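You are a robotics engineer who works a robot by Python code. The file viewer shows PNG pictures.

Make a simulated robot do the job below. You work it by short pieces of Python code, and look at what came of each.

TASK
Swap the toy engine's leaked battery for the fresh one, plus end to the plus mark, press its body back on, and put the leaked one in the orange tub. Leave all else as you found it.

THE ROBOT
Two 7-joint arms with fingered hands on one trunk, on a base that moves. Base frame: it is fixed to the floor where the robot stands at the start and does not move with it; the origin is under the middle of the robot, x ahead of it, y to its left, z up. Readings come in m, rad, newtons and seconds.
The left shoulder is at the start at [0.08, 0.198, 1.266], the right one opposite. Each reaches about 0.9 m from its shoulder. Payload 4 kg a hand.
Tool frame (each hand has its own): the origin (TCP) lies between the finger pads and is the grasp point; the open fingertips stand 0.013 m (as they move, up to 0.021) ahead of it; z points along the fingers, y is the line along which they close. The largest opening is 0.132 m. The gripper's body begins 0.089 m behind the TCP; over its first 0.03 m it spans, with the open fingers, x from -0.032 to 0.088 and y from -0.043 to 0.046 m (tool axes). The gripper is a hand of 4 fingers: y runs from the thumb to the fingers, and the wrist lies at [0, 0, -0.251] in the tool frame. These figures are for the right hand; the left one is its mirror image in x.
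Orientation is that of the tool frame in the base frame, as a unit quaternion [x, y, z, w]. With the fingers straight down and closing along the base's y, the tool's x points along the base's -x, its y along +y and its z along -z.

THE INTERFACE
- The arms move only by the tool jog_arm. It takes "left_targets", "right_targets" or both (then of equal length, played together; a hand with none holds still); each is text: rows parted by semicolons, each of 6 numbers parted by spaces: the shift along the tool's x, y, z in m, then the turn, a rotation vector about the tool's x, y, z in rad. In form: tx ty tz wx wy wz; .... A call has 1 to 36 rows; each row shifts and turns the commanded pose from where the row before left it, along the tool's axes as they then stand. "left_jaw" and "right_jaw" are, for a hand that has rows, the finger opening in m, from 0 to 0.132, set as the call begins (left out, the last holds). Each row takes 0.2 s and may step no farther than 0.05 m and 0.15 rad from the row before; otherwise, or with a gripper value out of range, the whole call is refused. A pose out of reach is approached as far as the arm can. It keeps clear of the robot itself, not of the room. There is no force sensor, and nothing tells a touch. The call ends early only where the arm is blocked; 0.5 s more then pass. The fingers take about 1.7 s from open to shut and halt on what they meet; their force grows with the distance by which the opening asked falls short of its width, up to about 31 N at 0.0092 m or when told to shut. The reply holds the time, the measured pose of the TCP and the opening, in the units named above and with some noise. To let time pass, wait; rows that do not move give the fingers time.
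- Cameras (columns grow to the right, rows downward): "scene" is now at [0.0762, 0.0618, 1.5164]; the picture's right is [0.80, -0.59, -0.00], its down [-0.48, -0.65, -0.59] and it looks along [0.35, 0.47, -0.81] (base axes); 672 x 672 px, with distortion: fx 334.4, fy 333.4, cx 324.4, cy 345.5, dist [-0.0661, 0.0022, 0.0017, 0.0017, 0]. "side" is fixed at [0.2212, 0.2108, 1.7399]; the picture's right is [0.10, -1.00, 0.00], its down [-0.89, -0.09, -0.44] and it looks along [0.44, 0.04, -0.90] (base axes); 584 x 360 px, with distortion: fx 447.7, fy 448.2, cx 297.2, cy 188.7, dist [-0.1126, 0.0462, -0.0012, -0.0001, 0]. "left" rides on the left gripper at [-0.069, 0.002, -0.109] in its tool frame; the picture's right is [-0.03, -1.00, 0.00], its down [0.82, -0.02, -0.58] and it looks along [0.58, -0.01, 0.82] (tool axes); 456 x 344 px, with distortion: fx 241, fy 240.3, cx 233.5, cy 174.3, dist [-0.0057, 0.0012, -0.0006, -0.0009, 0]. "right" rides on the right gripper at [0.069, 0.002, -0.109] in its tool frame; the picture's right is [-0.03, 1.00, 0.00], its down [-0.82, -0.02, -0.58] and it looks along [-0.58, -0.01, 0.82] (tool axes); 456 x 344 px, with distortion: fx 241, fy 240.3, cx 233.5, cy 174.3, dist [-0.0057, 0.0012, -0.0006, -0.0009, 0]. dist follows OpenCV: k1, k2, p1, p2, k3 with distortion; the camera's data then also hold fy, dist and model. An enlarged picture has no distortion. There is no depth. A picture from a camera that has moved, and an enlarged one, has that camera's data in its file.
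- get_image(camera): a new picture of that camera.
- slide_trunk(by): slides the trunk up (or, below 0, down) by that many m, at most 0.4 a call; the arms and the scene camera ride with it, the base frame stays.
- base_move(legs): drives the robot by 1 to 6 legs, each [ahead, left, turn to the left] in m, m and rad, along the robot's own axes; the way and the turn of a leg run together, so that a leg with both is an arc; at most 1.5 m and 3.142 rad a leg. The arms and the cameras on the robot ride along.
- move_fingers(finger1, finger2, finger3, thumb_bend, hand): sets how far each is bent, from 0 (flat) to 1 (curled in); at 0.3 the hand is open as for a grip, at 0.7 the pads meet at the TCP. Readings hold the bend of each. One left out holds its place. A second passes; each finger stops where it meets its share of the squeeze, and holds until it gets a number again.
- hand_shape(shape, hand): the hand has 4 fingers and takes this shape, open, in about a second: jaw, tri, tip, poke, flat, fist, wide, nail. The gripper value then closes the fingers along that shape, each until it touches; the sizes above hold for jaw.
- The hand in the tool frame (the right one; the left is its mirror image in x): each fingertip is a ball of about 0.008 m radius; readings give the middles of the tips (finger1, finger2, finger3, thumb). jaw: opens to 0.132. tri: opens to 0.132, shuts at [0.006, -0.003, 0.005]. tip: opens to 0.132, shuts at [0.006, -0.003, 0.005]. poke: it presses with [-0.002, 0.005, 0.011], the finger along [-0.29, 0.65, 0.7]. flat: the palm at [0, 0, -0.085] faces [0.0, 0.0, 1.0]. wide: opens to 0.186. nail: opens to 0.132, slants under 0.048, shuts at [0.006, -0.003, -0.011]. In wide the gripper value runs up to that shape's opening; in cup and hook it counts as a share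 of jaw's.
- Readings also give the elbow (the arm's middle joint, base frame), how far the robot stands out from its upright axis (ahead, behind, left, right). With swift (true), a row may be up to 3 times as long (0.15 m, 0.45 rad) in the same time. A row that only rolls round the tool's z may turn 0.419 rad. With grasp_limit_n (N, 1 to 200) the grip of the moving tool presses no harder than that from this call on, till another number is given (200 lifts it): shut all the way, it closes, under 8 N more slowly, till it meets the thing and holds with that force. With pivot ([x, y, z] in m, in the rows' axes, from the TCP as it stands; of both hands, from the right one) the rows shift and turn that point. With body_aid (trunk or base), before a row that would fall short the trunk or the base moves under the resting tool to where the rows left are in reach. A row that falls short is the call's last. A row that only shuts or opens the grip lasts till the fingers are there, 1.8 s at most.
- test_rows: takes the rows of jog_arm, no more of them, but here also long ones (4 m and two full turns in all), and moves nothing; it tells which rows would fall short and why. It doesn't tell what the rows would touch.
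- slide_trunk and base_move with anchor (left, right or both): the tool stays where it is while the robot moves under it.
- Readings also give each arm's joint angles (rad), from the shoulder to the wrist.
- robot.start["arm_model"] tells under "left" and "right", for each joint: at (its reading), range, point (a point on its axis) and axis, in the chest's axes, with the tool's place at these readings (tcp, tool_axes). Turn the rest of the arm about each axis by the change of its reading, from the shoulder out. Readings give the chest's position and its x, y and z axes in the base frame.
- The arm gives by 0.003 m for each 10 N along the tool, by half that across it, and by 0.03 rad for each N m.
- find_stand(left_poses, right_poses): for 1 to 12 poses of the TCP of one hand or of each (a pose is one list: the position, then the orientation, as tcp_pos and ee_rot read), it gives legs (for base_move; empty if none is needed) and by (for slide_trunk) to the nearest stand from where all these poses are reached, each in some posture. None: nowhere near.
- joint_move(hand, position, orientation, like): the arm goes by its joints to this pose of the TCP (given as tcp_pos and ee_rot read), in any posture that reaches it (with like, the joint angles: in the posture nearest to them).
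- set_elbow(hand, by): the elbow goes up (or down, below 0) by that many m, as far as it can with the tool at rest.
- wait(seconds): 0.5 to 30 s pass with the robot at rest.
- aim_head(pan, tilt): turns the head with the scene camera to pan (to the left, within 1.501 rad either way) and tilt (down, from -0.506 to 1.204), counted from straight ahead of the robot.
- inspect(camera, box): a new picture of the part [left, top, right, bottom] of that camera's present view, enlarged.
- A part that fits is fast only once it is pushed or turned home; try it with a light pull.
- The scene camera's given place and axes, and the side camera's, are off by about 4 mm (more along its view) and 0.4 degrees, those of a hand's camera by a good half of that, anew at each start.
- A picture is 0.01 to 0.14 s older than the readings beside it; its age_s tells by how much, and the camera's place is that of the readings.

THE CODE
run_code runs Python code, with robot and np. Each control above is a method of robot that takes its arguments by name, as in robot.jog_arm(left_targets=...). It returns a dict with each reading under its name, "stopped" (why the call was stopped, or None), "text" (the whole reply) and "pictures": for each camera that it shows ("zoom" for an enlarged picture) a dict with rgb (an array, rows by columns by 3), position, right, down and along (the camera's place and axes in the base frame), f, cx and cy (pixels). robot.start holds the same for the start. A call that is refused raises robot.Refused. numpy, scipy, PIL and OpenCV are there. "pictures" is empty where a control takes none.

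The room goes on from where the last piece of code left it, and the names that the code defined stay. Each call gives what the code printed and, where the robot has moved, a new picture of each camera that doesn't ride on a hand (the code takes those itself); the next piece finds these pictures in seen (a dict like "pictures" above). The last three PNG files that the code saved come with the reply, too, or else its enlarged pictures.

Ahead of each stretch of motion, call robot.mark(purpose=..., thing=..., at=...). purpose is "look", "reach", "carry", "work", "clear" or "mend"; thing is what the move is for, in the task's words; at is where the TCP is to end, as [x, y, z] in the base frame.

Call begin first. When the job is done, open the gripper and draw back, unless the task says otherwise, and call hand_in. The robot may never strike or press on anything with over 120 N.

Request:
begin()

```text
The code runs in /workdir/runs/start0.
clock: 0.0
left_tcp_pos: [0.3542, 0.5283, 0.9583]
left_ee_rot: [-0.001, 1.0, -0.001, -0.001]
left_finger_gap: 0.1318
left_shape: jaw
left_bend: [0.3, 0.3, 0.3, 0.3]
left_fingertips: [[-0.0175, 0.0748, 0.005], [0.018, 0.0741, 0.0049], [0.0181, -0.0743, 0.0052], [-0.0181, -0.0744, 0.0049]]
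left_joint angles: [0.88, -0.183, 1.539, 0.707, 1.847, 2.861, 2.538]
left_elbow: [0.1703, 0.3059, 1.0996]
right_tcp_pos: [0.3829, 0.0633, 0.929]
right_ee_rot: [0.0, 1.0, -0.001, 0.0]
right_finger_gap: 0.132
right_shape: jaw
right_bend: [0.3, 0.3, 0.3, 0.3]
right_fingertips: [[0.0176, 0.0739, 0.0056], [-0.018, 0.0739, 0.0053], [-0.0182, -0.0734, 0.0047], [0.0182, -0.0744, 0.0047]]
right_joint angles: [-0.709, -0.337, 1.471, 0.927, 1.847, 2.861, 0.986]
right_elbow: [0.1653, -0.1238, 1.0682]
trunk travel left (down, up): [-0.675, 0.165]
robot x, y, heading: [0.004, -0.0009, -0.003]
stands out: [0.449, 0.275, 0.611, 0.313]
chest position: [0.0018, 0.0019, 1.2659]
chest axes: [[1.0, 0.0, -0.0015], [0.0, 1.0, -0.0014], [0.0015, 0.0014, 1.0]]
head pan, tilt: [0.935, 0.939]
at 0 s; pictures: scene, side
```

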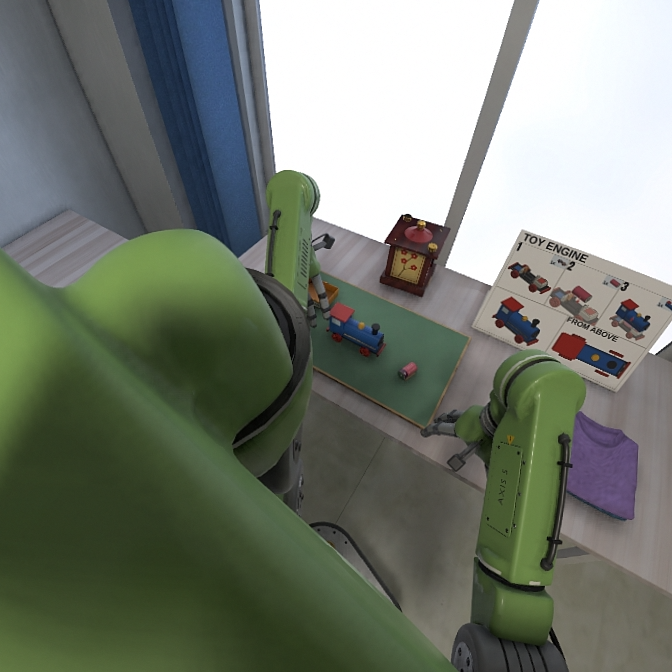

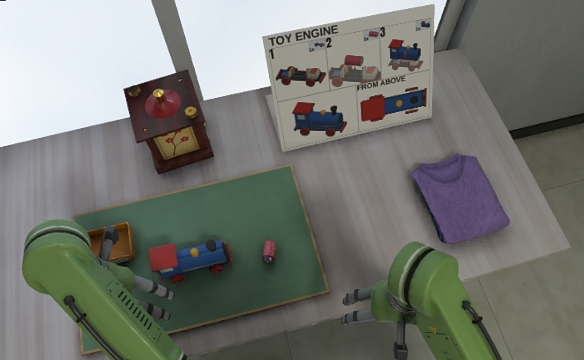

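```python
from PIL import Image
import pprint
print({k:v for k,v in robot.start.items() if k not in ('pictures','text')})
def sv(r,name,key=None):
    p=r['pictures']; key=key or list(p.keys())[0]
    Image.fromarray(p[key]['rgb']).save(name); return p[key]
a=sv(robot.inspect(camera='side',box=[260,0,440,155]),'a.png')
b=sv(robot.inspect(camera='side',box=[140,215,290,305]),'b.png')
c=sv(robot.inspect(camera='scene',box=[310,285,430,405]),'c.png')
print({k:v for k,v in b.items() if k!='rgb'}, b['rgb'].shape)
```

```text
{'stopped': None, 'clock': 0.0, 'left_tcp_pos': [0.3542, 0.5283, 0.9583], 'left_ee_rot': [-0.001, 1.0, -0.001, -0.001], 'left_finger_gap': 0.1318, 'left_shape': 'jaw', 'left_bend': [0.3, 0.3, 0.3, 0.3], 'left_fingertips': [[-0.0175, 0.0748, 0.005], [0.018, 0.0741, 0.0049], [0.0181, -0.0743, 0.0052], [-0.0181, -0.0744, 0.0049]], 'left_joint angles': [0.88, -0.183, 1.539, 0.707, 1.847, 2.861, 2.538], 'left_elbow': [0.1703, 0.3059, 1.0996], 'right_tcp_pos': [0.3829, 0.0633, 0.929], 'right_ee_rot': [0.0, 1.0, -0.001, 0.0], 'right_finger_gap': 0.132, 'right_shape': 'jaw', 'right_bend': [0.3, 0.3, 0.3, 0.3], 'right_fingertips': [[0.0176, 0.0739, 0.0056], [-0.018, 0.0739, 0.0053], [-0.0182, -0.0734, 0.0047], [0.0182, -0.0744, 0.0047]], 'right_joint angles': [-0.709, -0.337, 1.471, 0.927, 1.847, 2.861, 0.986], 'right_elbow': [0.1653, -0.1238, 1.0682], 'trunk travel left (down, up)': [-0.675, 0.165], 'robot x, y, heading': [0.004, -0.0009, -0.003], 'stands out': [0.449, 0.275, 0.611, 0.313], 'chest position': [0.0018, 0.0019, 1.2659], 'chest axes': [[1.0, 0.0, -0.0015], [0.0, 1.0, -0.0014], [0.0015, 0.0014, 1.0]], 'head pan, tilt': [0.935, 0.939], 'arm_model': {'left': {'at': [0.8793, -0.18413, 1.53868, 0.70651, 1.84638, 2.86077, 2.53771], 'range': [[-1.8675, 1.8675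], [-1.15192, 2.16421], [-0.45379, 1.65806], [0.03491, 2.56563], [-2.86234, 2.86234], [-2.86234, 2.86234], [-3.00197, 3.00197]], 'point': [[0.078, 0.1956, 0.1006], [0.0781, 0.1957, 0.0005], [0.0588, 0.1723, -0.1646], [0.1683, 0.3046, -0.1651], [0.234, 0.384, -0.1507], [0.3506, 0.5248, -0.0526], [0.3507, 0.525, -0.1226]], 'axis': [[-0.0015, -0.0014, 1.0], [0.7703, -0.6377, 0.0002], [0.7703, -0.6377, 0.0002], [0.7703, -0.6377, 0.0002], [-0.5619, -0.6789, -0.4727], [-0.7138, -0.4926, 0.4978], [-0.002, -0.0019, 1.0]], 'slides': [False, False, False, False, False, False, False], 'tcp': [0.3511, 0.5253, -0.304], 'tool_axes': [[-1.0, 0.0001, -0.002], [0.0001, 1.0, 0.0019], [0.002, 0.0019, -1.0]]}, 'right': {'at': [-0.70948, -0.3365, 1.47061, 0.92712, 1.84656, 2.86042, 0.98524], 'range': [[-1.8675, 1.8675], [-1.15192, 2.16421], [-0.45379, 1.65806], [0.03491, 2.56563], [-2.86234, 2.86234], [-2.86234, 2.86234], [-3.00197, 3.00197]], 'point': [[0.078, -0.1995, 0.1], [0.0781, -0.1994, 0.0], [0.0363, -0.2352, -0.1587], [0.1634, -0.1261, -0.1967], [0.2416, -0.059, -0.1823], [0.3803, 0.0601, -0.0842], [0.3804, 0.0603, -0.1542]], 'axis': [[0.0015, 0.0014, -1.0], [0.6514, -0.7587, -0.0001], [0.6514, -0.7587, -0.0001], [0.6514, -0.7587, -0.0001], [0.6686, 0.574, 0.4728], [0.4796, 0.7227, -0.4977], [0.0021, 0.002, -1.0]], 'slides': [False, False, False, False, False, False, False], 'tcp': [0.3808, 0.0606, -0.3355], 'tool_axes': [[-1.0, 0.0, -0.0021], [0.0, 1.0, 0.002], [0.0021, 0.002, -1.0]]}}}
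{'position': array([0.2212, 0.2108, 1.7399]), 'right': array([ 0.0972, -0.9953,  0.    ]), 'down': array([-0.8944, -0.0874, -0.4387]), 'along': array([ 0.4366,  0.0427, -0.8986]), 'f': 1703.9, 'cx': 611.3, 'cy': -96.5, 'age_s': 0.041} (359, 584, 3)
at 0 s; pictures: a.png, b.png, c.png
```

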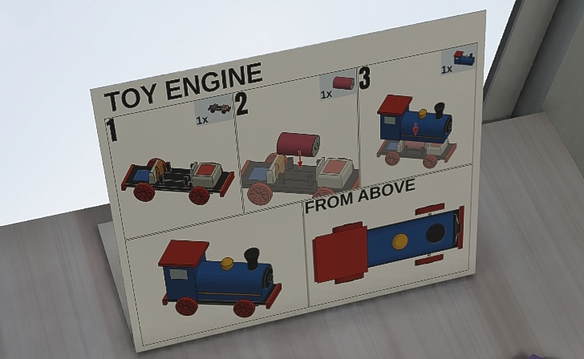

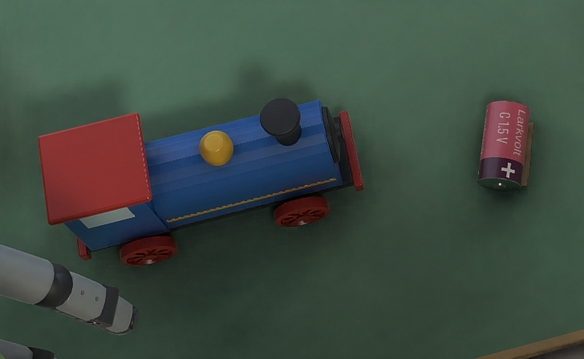

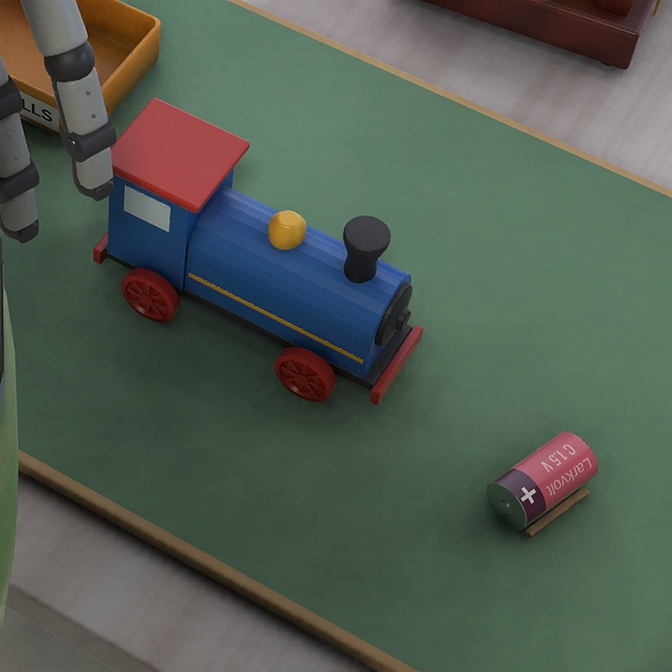

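```python
def zoom(cam,box,name,scale=1):
    r=robot.inspect(camera=cam,box=box); p=r['pictures']['zoom'] if 'zoom' in r['pictures'] else list(r['pictures'].values())[0]
    im=Image.fromarray(p['rgb'])
    if scale!=1: im=im.resize((int(im.width*scale),int(im.height*scale)),Image.LANCZOS)
    im.save(name); return p
z1=zoom('scene',[500,245,570,315],'a.png',1.4)
z2=zoom('scene',[540,265,610,335],'b.png',1.4)
z3=zoom('side',[270,35,390,95],'c.png',2)
```

```text
at 0 s; pictures: a.png, b.png, c.png
```

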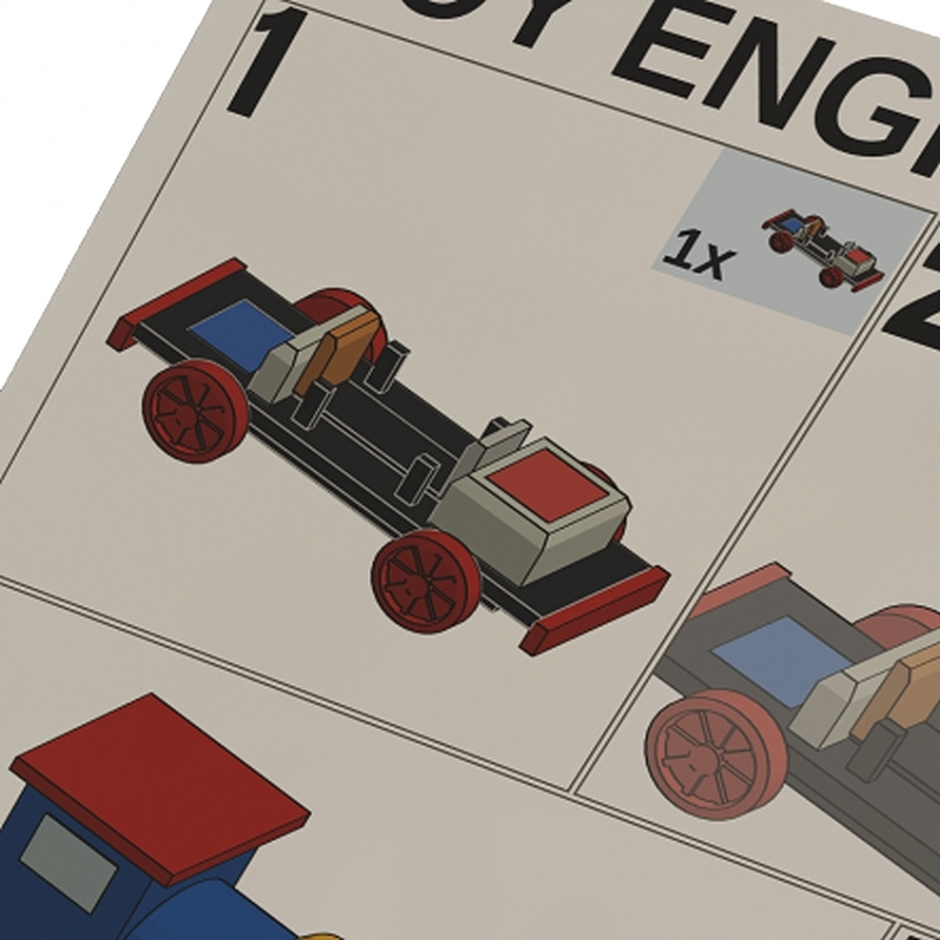

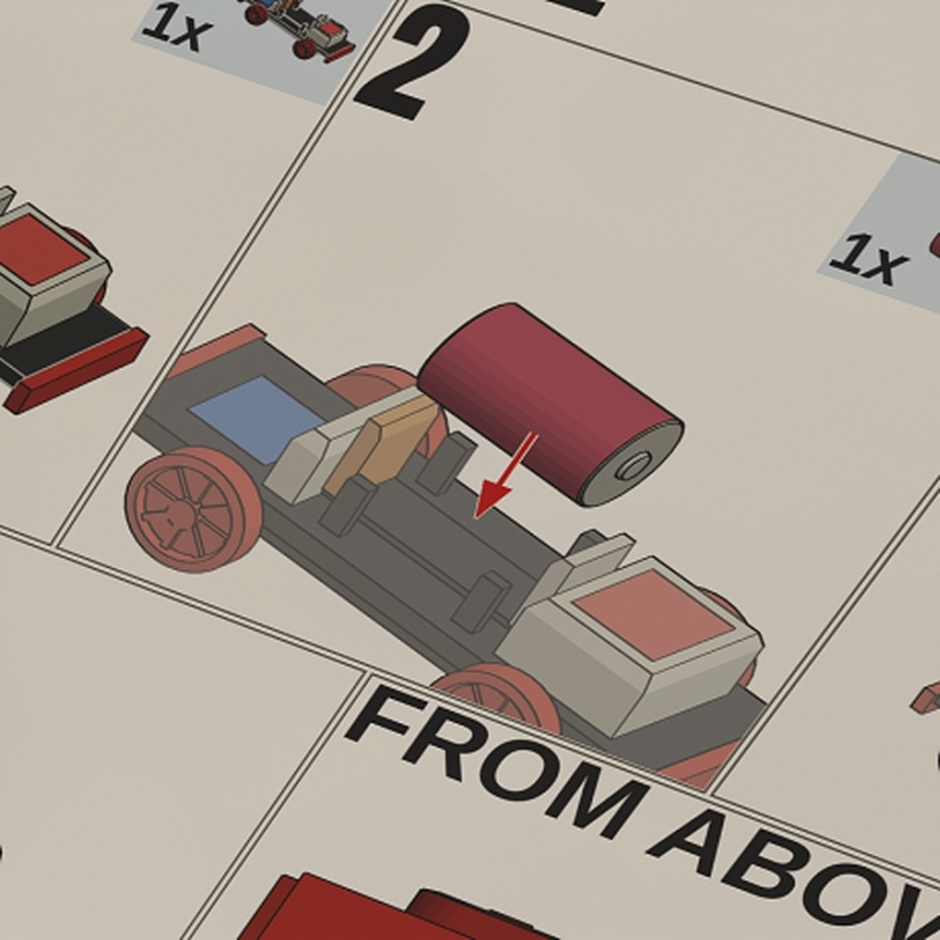

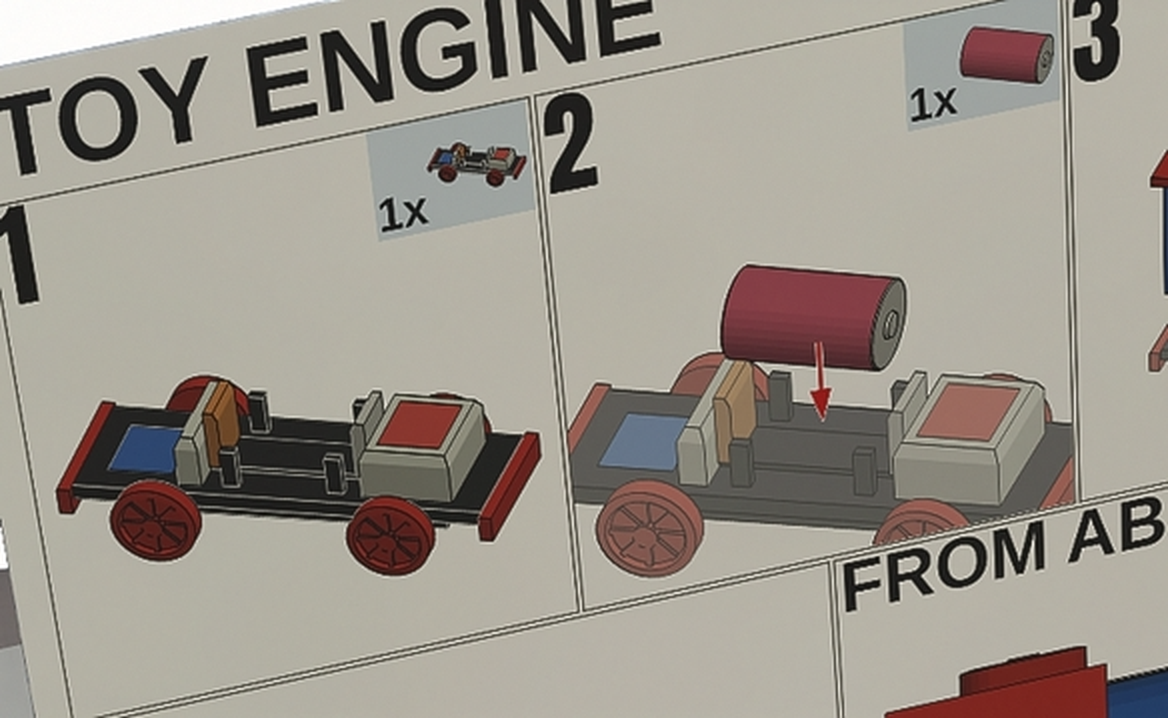

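```python
z1=zoom('scene',[600,280,672,352],'a.png',1.4)
def hc(cam,name,scale=2):
    r=robot.get_image(camera=cam); p=r['pictures'][cam]
    im=Image.fromarray(p['rgb']); im=im.resize((int(im.width*scale),int(im.height*scale)),Image.LANCZOS); im.save(name); return p
L0=hc('left','b.png'); R0=hc('right','c.png')
print({k:v for k,v in L0.items() if k!='rgb'})
print({k:v for k,v in robot.start['pictures']['scene'].items() if k!='rgb'})
```

```text
{'position': array([0.4196, 0.53  , 1.0691]), 'right': array([ 0.0253, -0.9997,  0.0018]), 'down': array([-0.8145, -0.0196,  0.5798]), 'along': array([-0.5796, -0.0162, -0.8147]), 'f': 241.0, 'cx': 233.5, 'cy': 174.3, 'fy': 240.3, 'dist': array([-0.0057,  0.0012, -0.0006, -0.0009,  0.    ]), 'model': 'radial', 'age_s': 0.027}
{'position': array([0.0762, 0.0618, 1.5164]), 'right': array([ 8.049e-01, -5.934e-01, -3.000e-04]), 'down': array([-0.4798, -0.6505, -0.5888]), 'along': array([ 0.3492,  0.4741, -0.8083]), 'f': 334.4, 'cx': 324.4, 'cy': 345.5, 'fy': 333.4, 'dist': array([-0.0661,  0.0022,  0.0017,  0.0017,  0.    ]), 'model': 'radial', 'age_s': 0.021}
at 0 s; pictures: a.png, b.png, c.png
```

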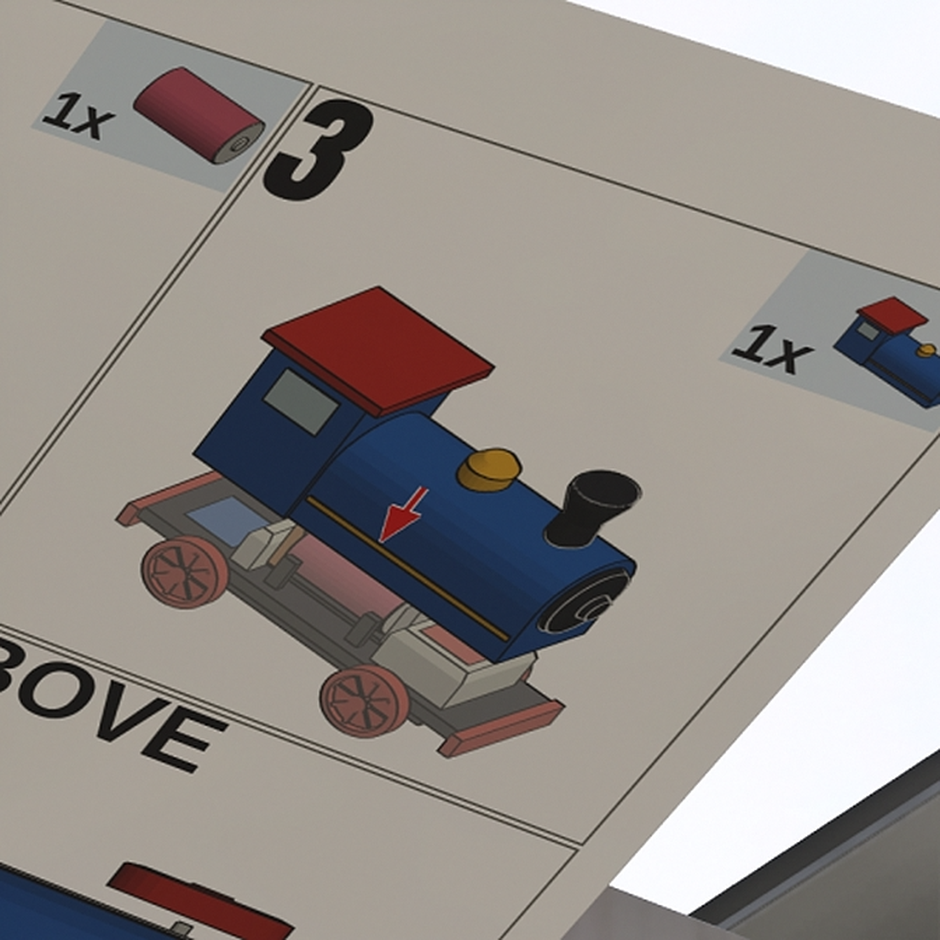

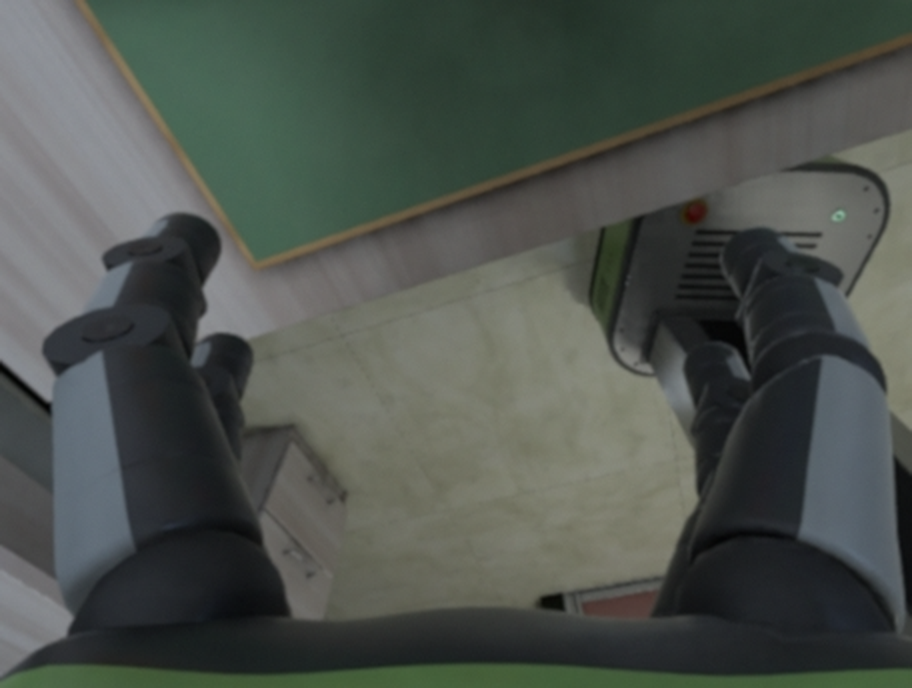

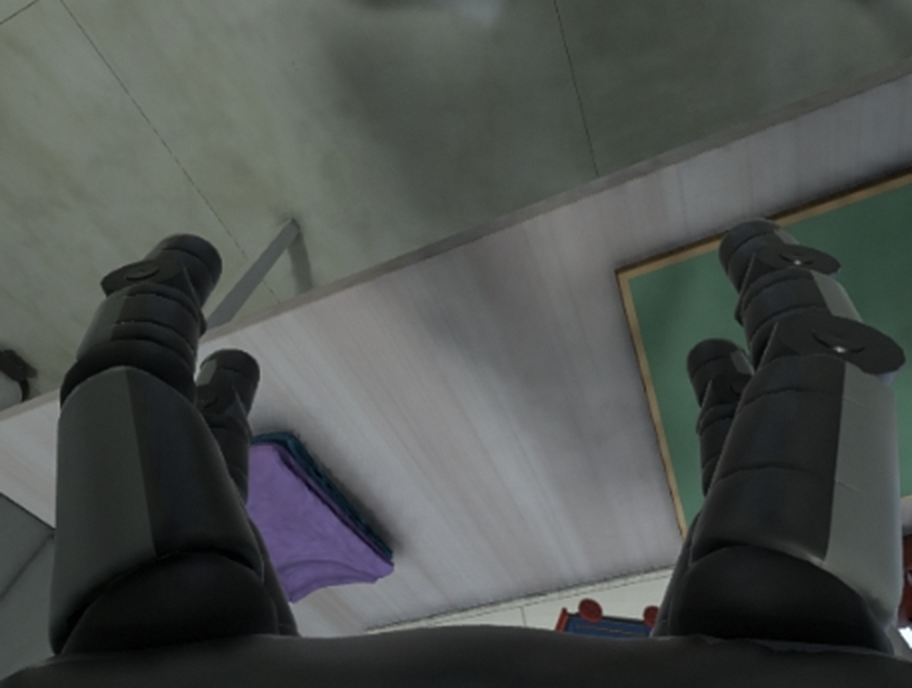

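```python
import cv2
from scipy.spatial.transform import Rotation as Rot
def ray(p,u,v,s=1):
    u=(u+0.5)/s-0.5; v=(v+0.5)/s-0.5
    x=(u-p['cx'])/p['f']; y=(v-p['cy'])/p.get('fy',p['f'])
    if 'dist' in p and p['dist'] is not None:
        K=np.array([[p['f'],0,p['cx']],[0,p.get('fy',p['f']),p['cy']],[0,0,1.]])
        x,y=cv2.undistortPoints(np.array([[[u,v]]],float),K,np.array(p['dist'],float))[0,0]
    d=x*np.array(p['right'])+y*np.array(p['down'])+np.array(p['along'])
    return np.array(p['position'],float),d/np.linalg.norm(d)
def tri(*rays):
    A=np.zeros((3,3));b=np.zeros(3)
    for o,d in rays:
        M=np.eye(3)-np.outer(d,d);A+=M;b+=M@o
    X=np.linalg.solve(A,b)
    e=[np.linalg.norm((np.eye(3)-np.outer(d,d))@(X-o)) for o,d in rays]
    return X,np.array(e)
def onz(r,z):
    o,d=r; return o+d*(z-o[2])/d[2]
def proj(p,X,s=1):
    X=np.atleast_2d(X)-np.array(p['position'])
    c=np.stack([X@np.array(p['right']),X@np.array(p['down']),X@np.array(p['along'])],1)
    x=c[:,0]/c[:,2];y=c[:,1]/c[:,2]
    if 'dist' in p and p['dist'] is not None:
        k1,k2,p1,p2,k3=p['dist'];r2=x*x+y*y;k=1+k1*r2+k2*r2*r2+k3*r2**3
        x,y=x*k+2*p1*x*y+p2*(r2+2*x*x),y*k+p1*(r2+2*y*y)+2*p2*x*y
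    u=x*p['f']+p['cx'];v=y*p.get('fy',p['f'])+p['cy']
    return np.stack([(u+0.5)*s-0.5,(v+0.5)*s-0.5],1)
np.set_printoptions(precision=4,suppress=True)
S1=zoom('scene',[318,295,393,370],'a.png',1.5)
D1=zoom('side',[143,228,240,288],'b.png',2)
D2=zoom('side',[60,200,160,290],'c.png',2)
for p in (S1,D1,D2): print({k:v for k,v in p.items() if k!='rgb'},p['rgb'].shape)
```

```text
{'position': array([0.0762, 0.0618, 1.5164]), 'right': array([ 0.8049, -0.5934, -0.0003]), 'down': array([-0.4798, -0.6505, -0.5888]), 'along': array([ 0.3492,  0.4741, -0.8083]), 'f': 2973.4, 'cx': 58.1, 'cy': 452.9, 'age_s': 0.021} (672, 672, 3)
{'position': array([0.2212, 0.2108, 1.7399]), 'right': array([ 0.0972, -0.9953,  0.    ]), 'down': array([-0.8944, -0.0874, -0.4387]), 'along': array([ 0.4366,  0.0427, -0.8986]), 'f': 2604.8, 'cx': 915.9, 'cy': -229.4, 'age_s': 0.041} (359, 584, 3)
{'position': array([0.2212, 0.2108, 1.7399]), 'right': array([ 0.0972, -0.9953,  0.    ]), 'down': array([-0.8944, -0.0874, -0.4387]), 'along': array([ 0.4366,  0.0427, -0.8986]), 'f': 1720.1, 'cx': 1030.2, 'cy': -44.1, 'age_s': 0.041} (359, 584, 3)
at 0 s; pictures: a.png, b.png, c.png
```

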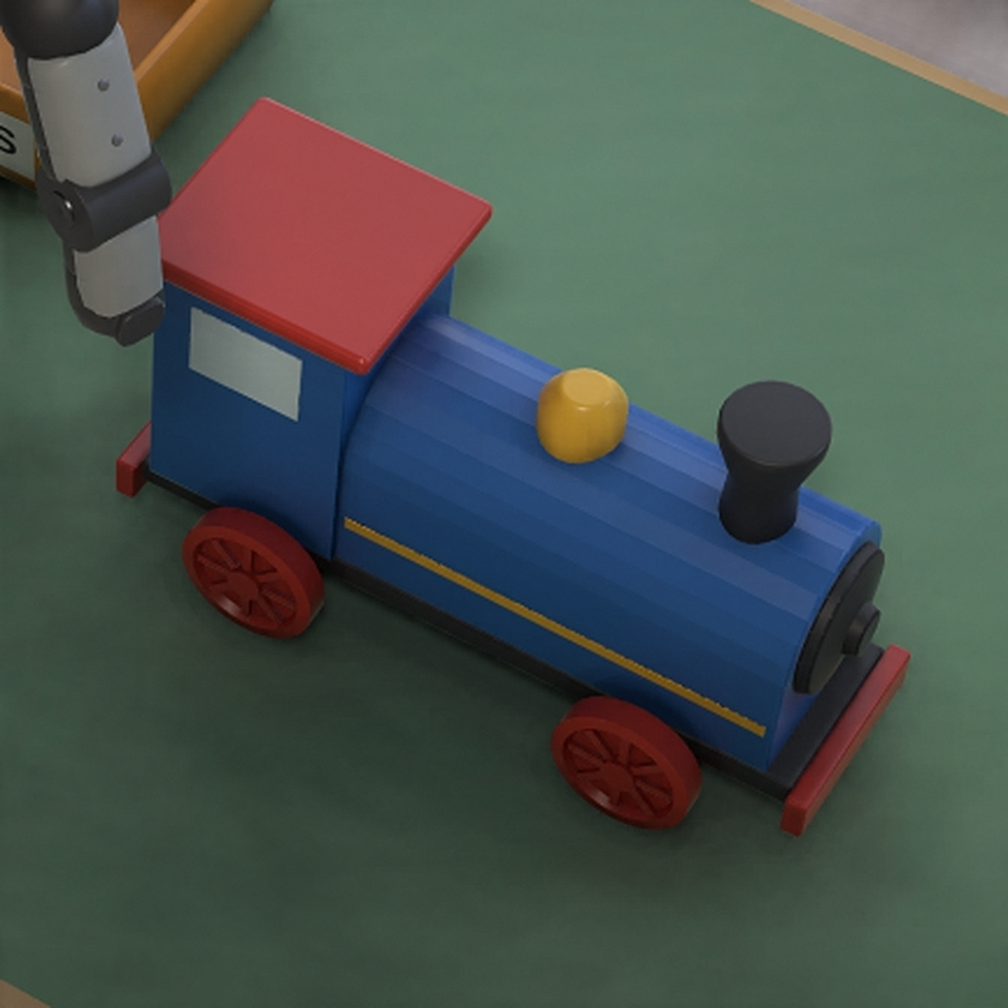

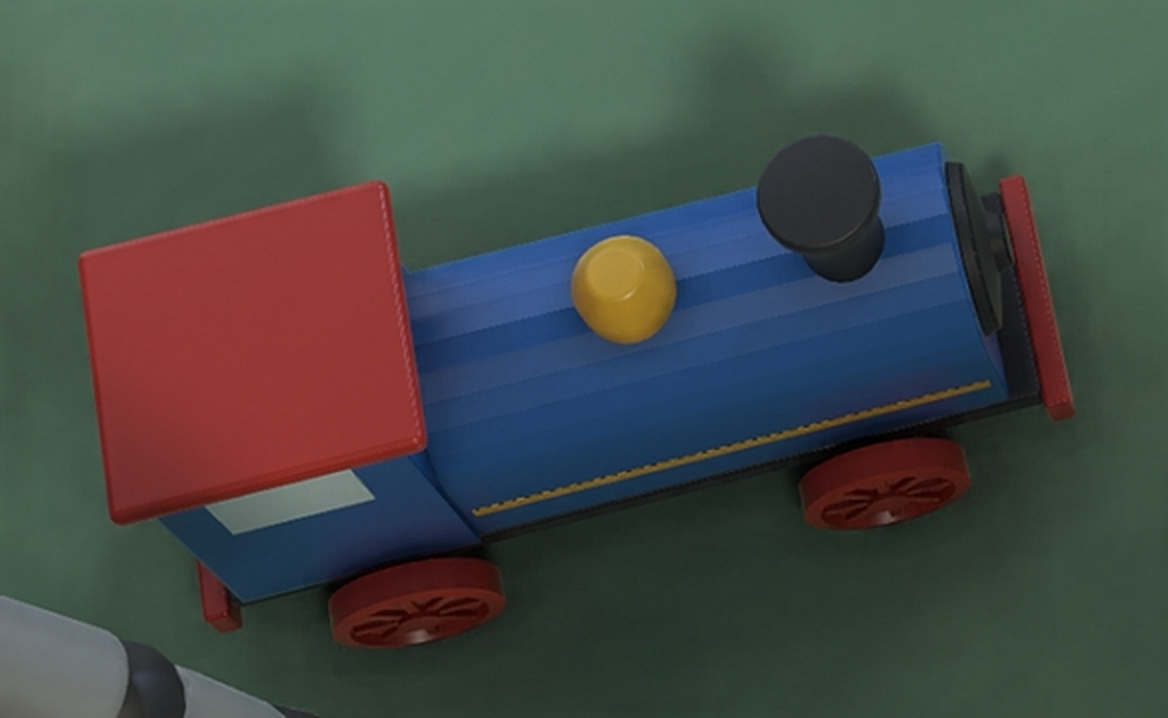

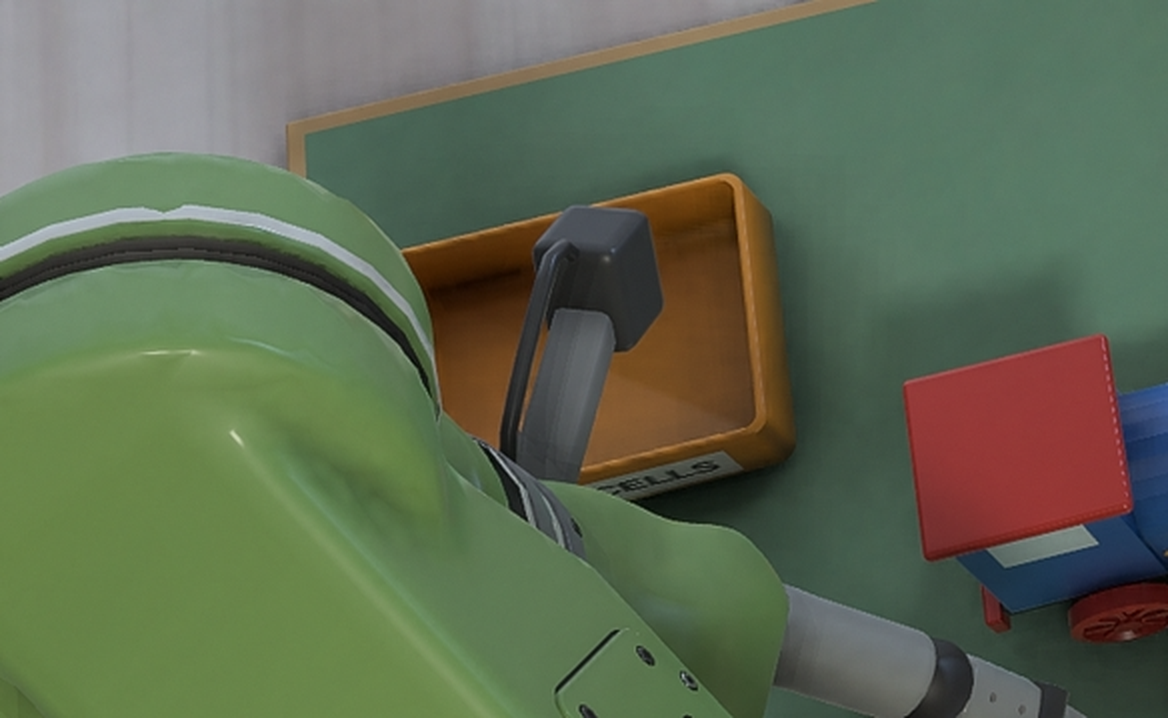

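```python
pairs={'roof far rear':((264,98),(80,256)),'roof far front':((492,207),(385,181)),'roof near front':((363,364),(424,441)),
'dome':((586,386),(613,268)),'chim':((774,423),(818,192)),
'stripe rear':((345,522),(473,513)),'stripe front':((765,732),(990,384)),
'buf near top front':((801,811),(1073,403)),'buf far top front':((910,654),(1023,176)),
'hub rear':((238,586),(416,625)),'hub front':((613,777),(885,505)),
'cab bottom front':((333,558),(481,541)),'cab bottom rear':((150,470),(244,602)),'boiler bot front':((768,770),(1007,398)),
'win bl':((190,367),(235,534)),'win br':((298,421),(375,498))}
P={}
for k,(a,b) in pairs.items():
    X,e=tri(ray(S1,*a,1.5),ray(D1,*b,2));P[k]=X;print(k,X,e)
S2=zoom('scene',[380,345,440,405],'a.png',1.5)
D3=zoom('side',[230,225,340,300],'b.png',2)
S3=zoom('scene',[380,320,490,430],'c.png',1.5)
```

```text
roof far rear [0.4829 0.5518 0.8464] [0.0006 0.0006]
roof far front [0.502  0.5009 0.8459] [0.0008 0.0008]
roof near front [0.4551 0.4835 0.8466] [0.001 0.001]
dome [0.4929 0.4594 0.8363] [0.0008 0.0008]
chim [0.5053 0.421  0.8534] [0.0007 0.0007]
stripe rear [0.4578 0.4887 0.7891] [0.0007 0.0007]
stripe front [0.4916 0.3968 0.79  ] [0.0004 0.0004]
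buf near top front [0.4928 0.3836 0.7763] [0.0012 0.0012]
buf far top front [0.5375 0.4005 0.7752] [0.0007 0.0007]
hub rear [0.4409 0.5016 0.7668] [0.001 0.001]
hub front [0.4727 0.4175 0.7664] [0.0007 0.0007]
cab bottom front [0.4555 0.4892 0.7782] [0.0006 0.0006]
cab bottom rear [0.4399 0.5316 0.7766] [0.0009 0.0009]
boiler bot front [0.493  0.3954 0.7771] [0.0002 0.0002]
win bl [0.4427 0.5226 0.8171] [0.0008 0.0008]
win br [0.4522 0.4991 0.8159] [0.0006 0.0006]
at 0 s; pictures: a.png, b.png, c.png
```

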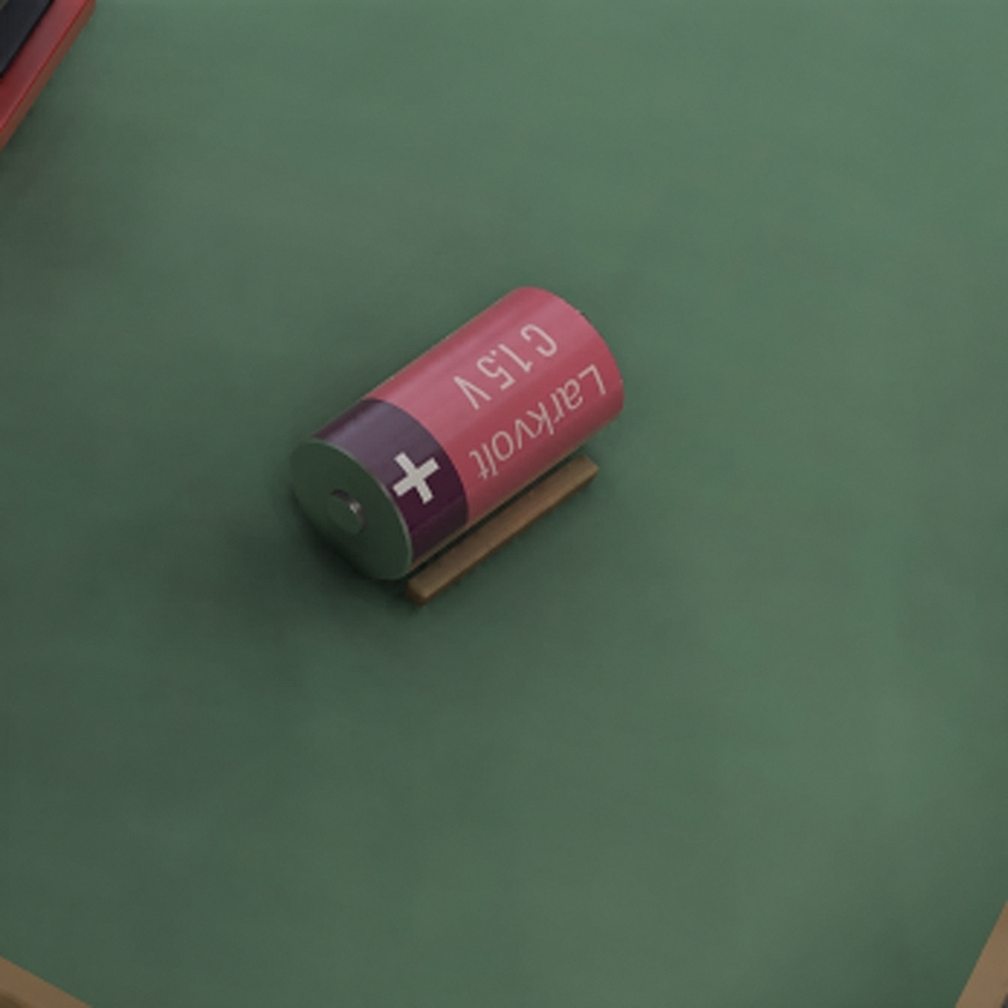

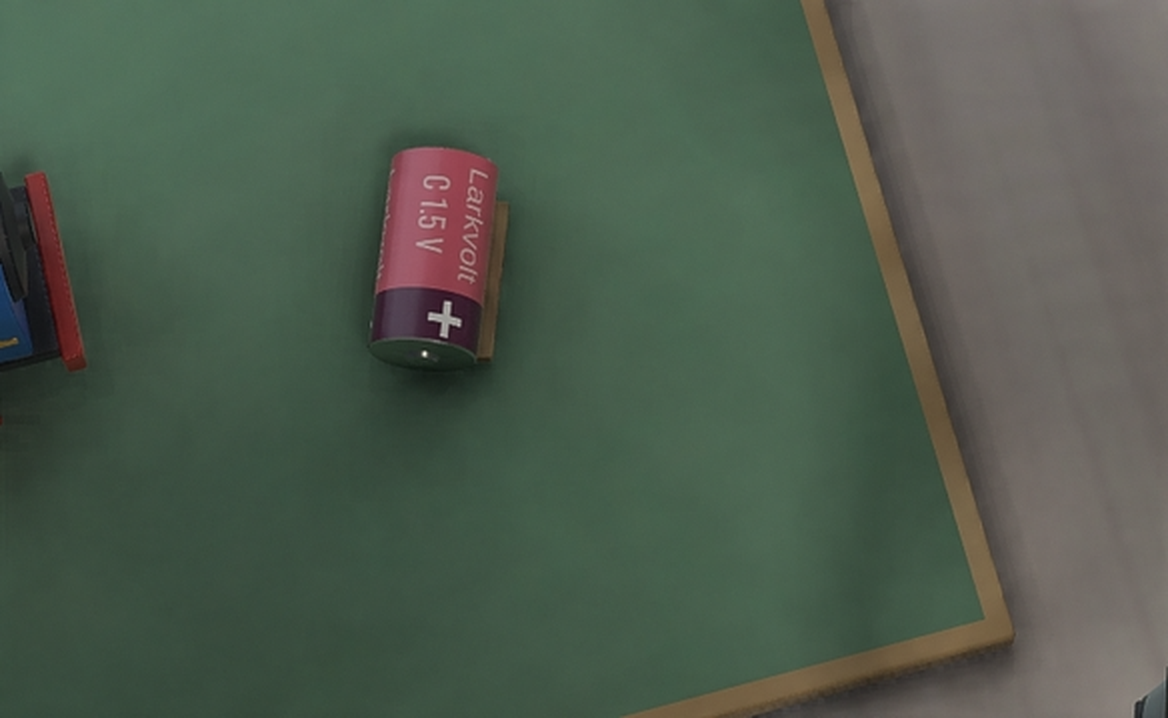

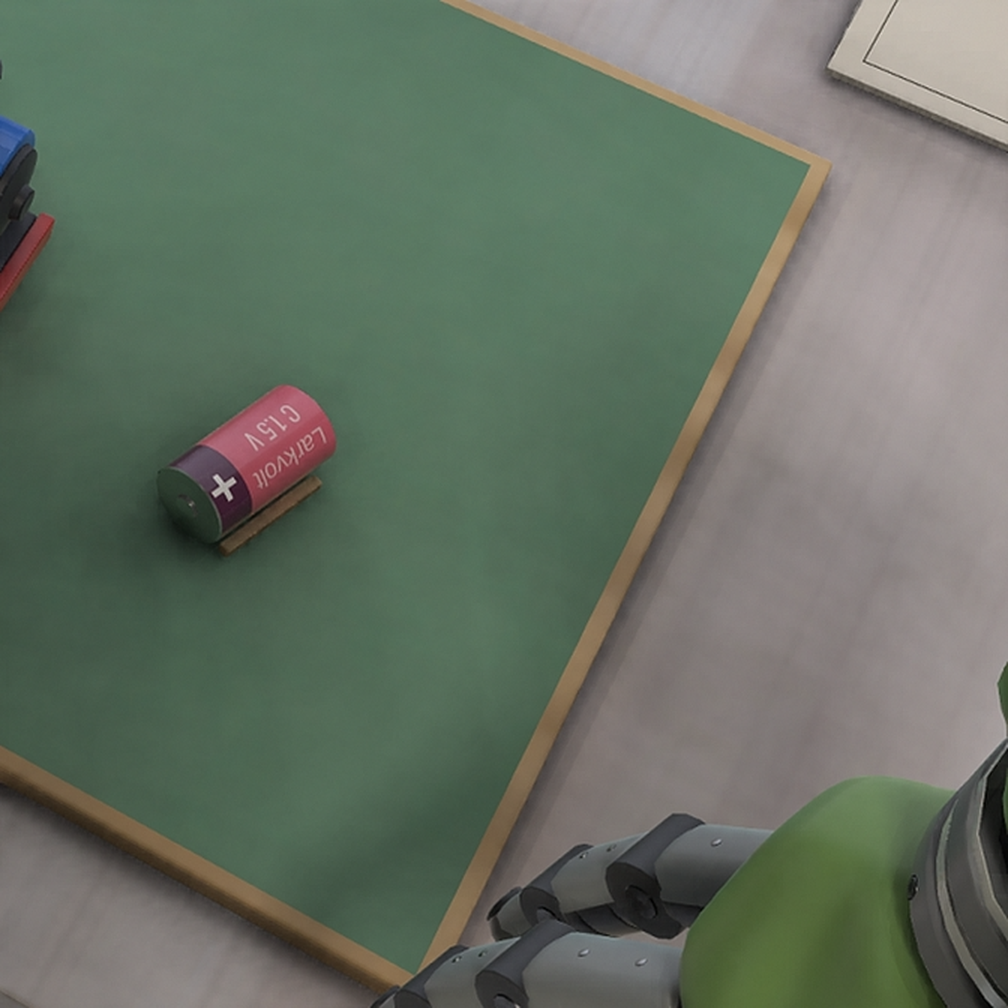

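```python
for k,(a,b) in {'plus':((416,477),(445,319)),'nub':((343,513),(425,356)),'rail near':((421,597),(492,359)),'rail far':((599,467),(508,203))}.items():
    X,e=tri(ray(S2,*a,1.5),ray(D3,*b,2));P[k]=X;print(k,X,e)
print('mat inner corner',tri(ray(S3,413,973,1.5),ray(D3,984,619,2)), tri(ray(S3,413,973,1.5),ray(D3,984,619,2),ray(R0,629,277,2)),tri(ray(D3,984,619,2),ray(R0,629,277,2)))
D4=zoom('side',[240,150,330,205],'a.png',2)
D5=zoom('side',[60,305,150,360],'b.png',2)
im=Image.fromarray(R0['rgb'][110:170,285:365]).resize((960,720),Image.BICUBIC);im.save('c.png')
```

```text
plus [0.5111 0.3001 0.7753] [0.0003 0.0003]
nub [0.5046 0.3054 0.7635] [0.0011 0.0011]
rail near [0.508  0.2898 0.7555] [0.0007 0.0007]
rail far [0.5473 0.2903 0.7559] [0.0003 0.0003]
mat inner corner (array([0.4584, 0.1679, 0.7512]), array([0.0004, 0.0004])) (array([0.46  , 0.1675, 0.7494]), array([0.0014, 0.0008, 0.002 ])) (array([0.46  , 0.1668, 0.7506]), array([0.0014, 0.0014]))
at 0 s; pictures: a.png, b.png, c.png
```

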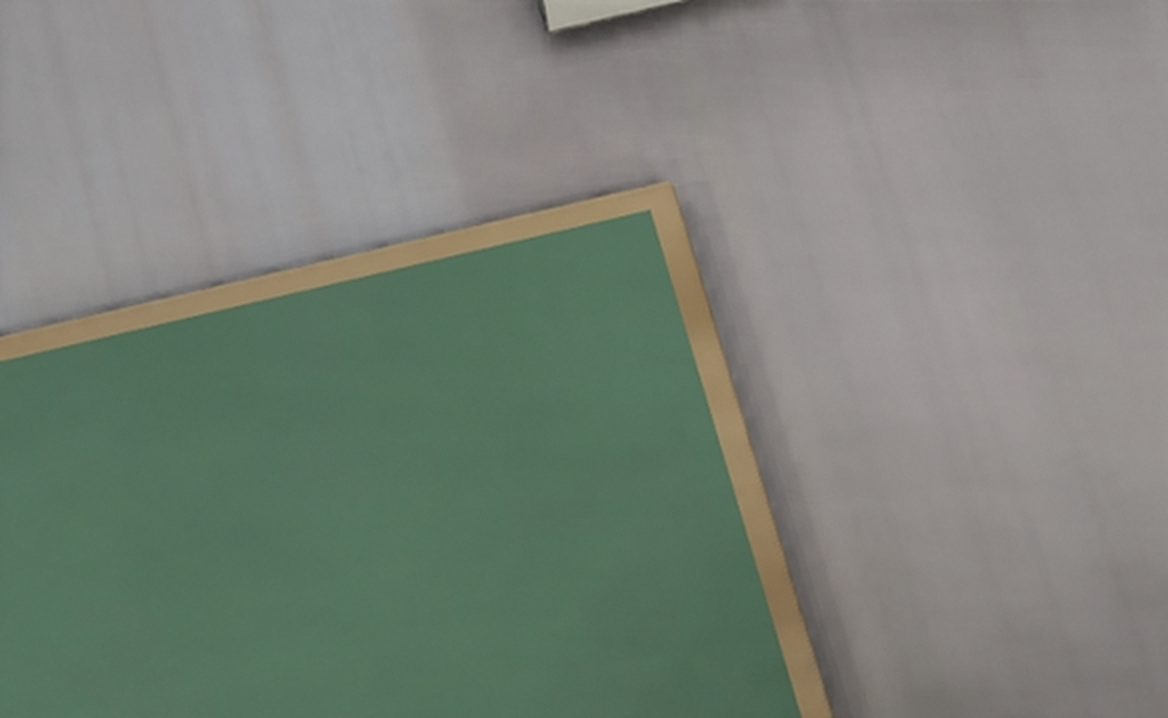

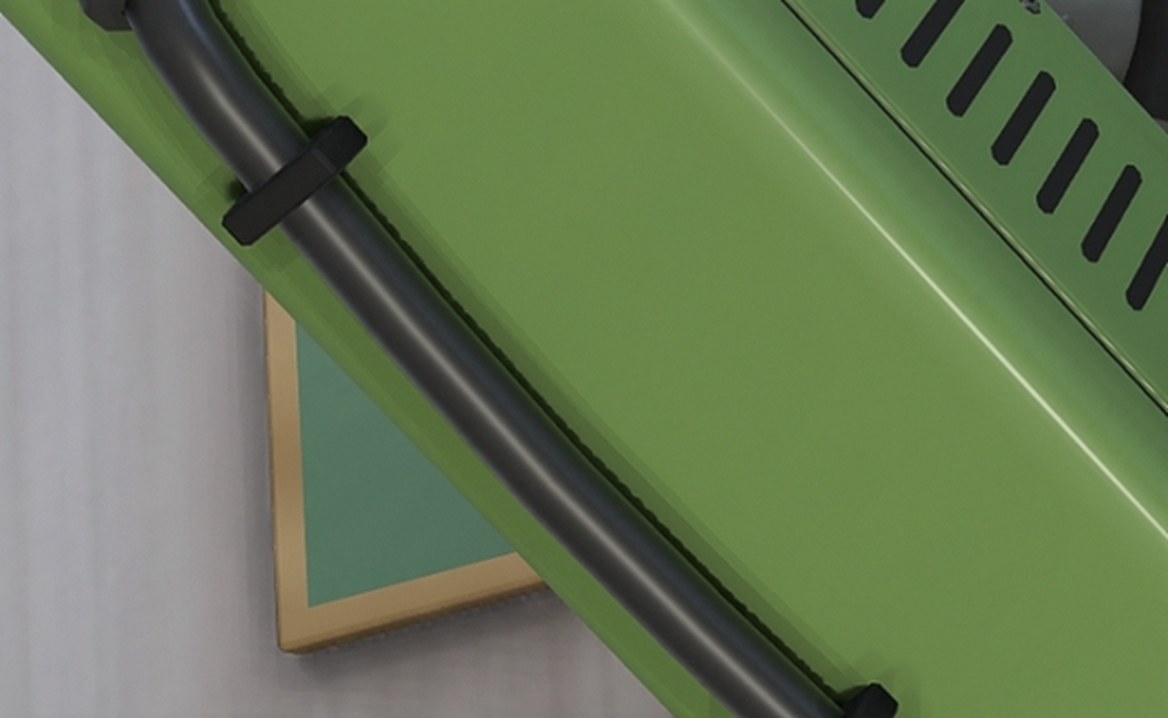

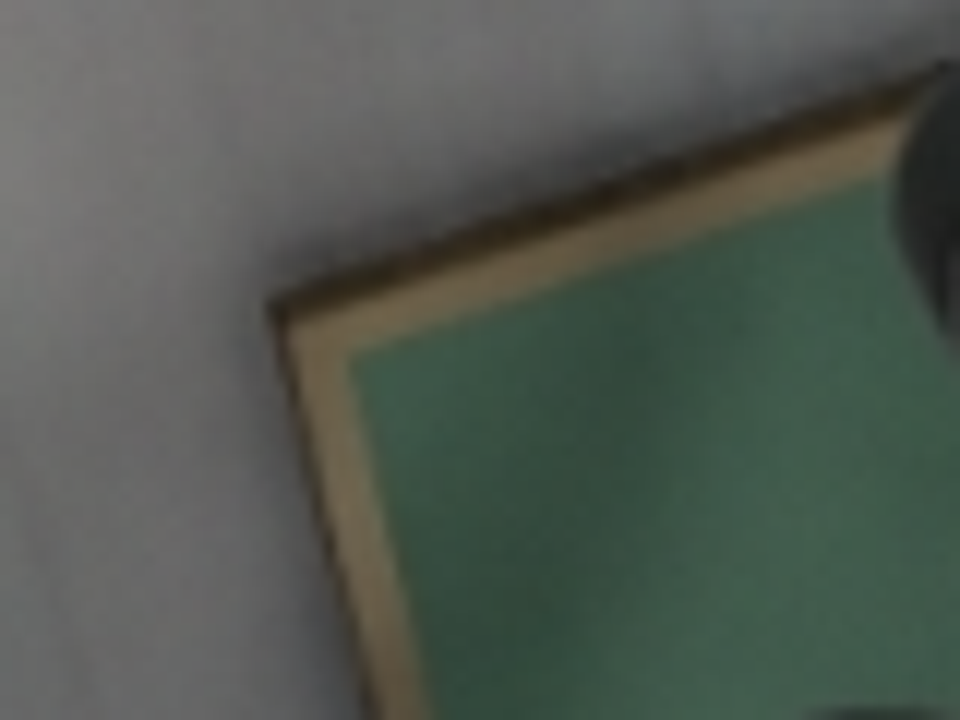

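```python
print('far right corner',tri(ray(S3,810,166,1.5),ray(D4,651,210,2)))
u,v=285+(350+.5)/12-.5,110+(359+.5)/12-.5
print('near right', tri(ray(D3,984,619,2),ray(R0,u,v)),tri(ray(S3,413,973,1.5),ray(R0,u,v)))
print('near left',tri(ray(D5,309,606,2),ray(L0,259,260,2)))
print('far left',onz(ray(D2,304,134,2),0.751))
for k,uv in {'tub far right':(738,172),'tub near right':(765,432),'tub far edge':(405,250),'tub near edge':(585,475)}.items(): print(k,onz(ray(D2,*uv,2),0.785))
ax=P['stripe front']-P['stripe rear'];ax2=P['boiler bot front']-P['cab bottom rear'];ax3=P['chim']-P['dome']
for a in (ax,ax2,ax3,P['hub front']-P['hub rear']): print(np.degrees(np.arctan2(a[1],a[0])))
yaw=np.radians(-69.6)
ex=np.array([np.cos(yaw),np.sin(yaw),0]);ey=np.array([-np.sin(yaw),np.cos(yaw),0]);ez=np.array([0,0,1.])
O=np.array([*P['dome'][:2],0.751])
for k,X in P.items(): print(k,np.round(1000*np.array([(X-O)@ex,(X-O)@ey,X[2]-O[2]]),1))
L0z=zoom('left',[100,100,160,160],'c.png',2)
D6=zoom('side',[115,60,225,185],'a.png',2)
S6=zoom('scene',[365,205,460,300],'b.png',1.5)
```

```text
far right corner (array([0.763 , 0.2823, 0.7513]), array([0.0007, 0.0007]))
near right (array([0.4604, 0.1663, 0.7518]), array([0.0022, 0.0022])) (array([0.4672, 0.17  , 0.7379]), array([0.0022, 0.0022]))
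near left (array([0.2673, 0.677 , 0.7502]), array([0.0018, 0.0018]))
far left [0.5726 0.7927 0.751 ]
tub far right [0.5612 0.6401 0.785 ]
tub near right [0.4833 0.611  0.785 ]
tub far edge [0.5275 0.7312 0.785 ]
tub near edge [0.4658 0.6589 0.785 ]
-69.83175297169697
-68.68333488186943
-72.056581217115
-69.30173873353112
roof far rear [-90.   22.9  95.4]
roof far front [-35.7  23.1  94.9]
roof near front [-35.7 -27.   95.6]
dome [ 0.   0.  85.3]
chim [ 40.3  -1.7 102.4]
stripe rear [-39.7 -22.7  38.1]
stripe front [ 58.3 -23.   39. ]
buf near top front [ 71.  -26.5  25.3]
buf far top front [70.8 21.3 24.2]
hub rear [-57.6 -34.   15.8]
hub front [ 32.3 -33.6  15.4]
cab bottom front [-40.9 -24.7  27.2]
cab bottom rear [-86.1 -24.5  25.6]
boiler bot front [ 60.  -22.2  26.1]
win bl [-76.6 -25.   66.1]
win br [-51.4 -24.3  64.9]
plus [155.7 -38.5  24.3]
nub [148.5 -42.7  12.5]
rail near [164.3 -44.9   4.5]
rail far [177.6  -7.9   4.9]
at 0 s; pictures: c.png, a.png, b.png
```

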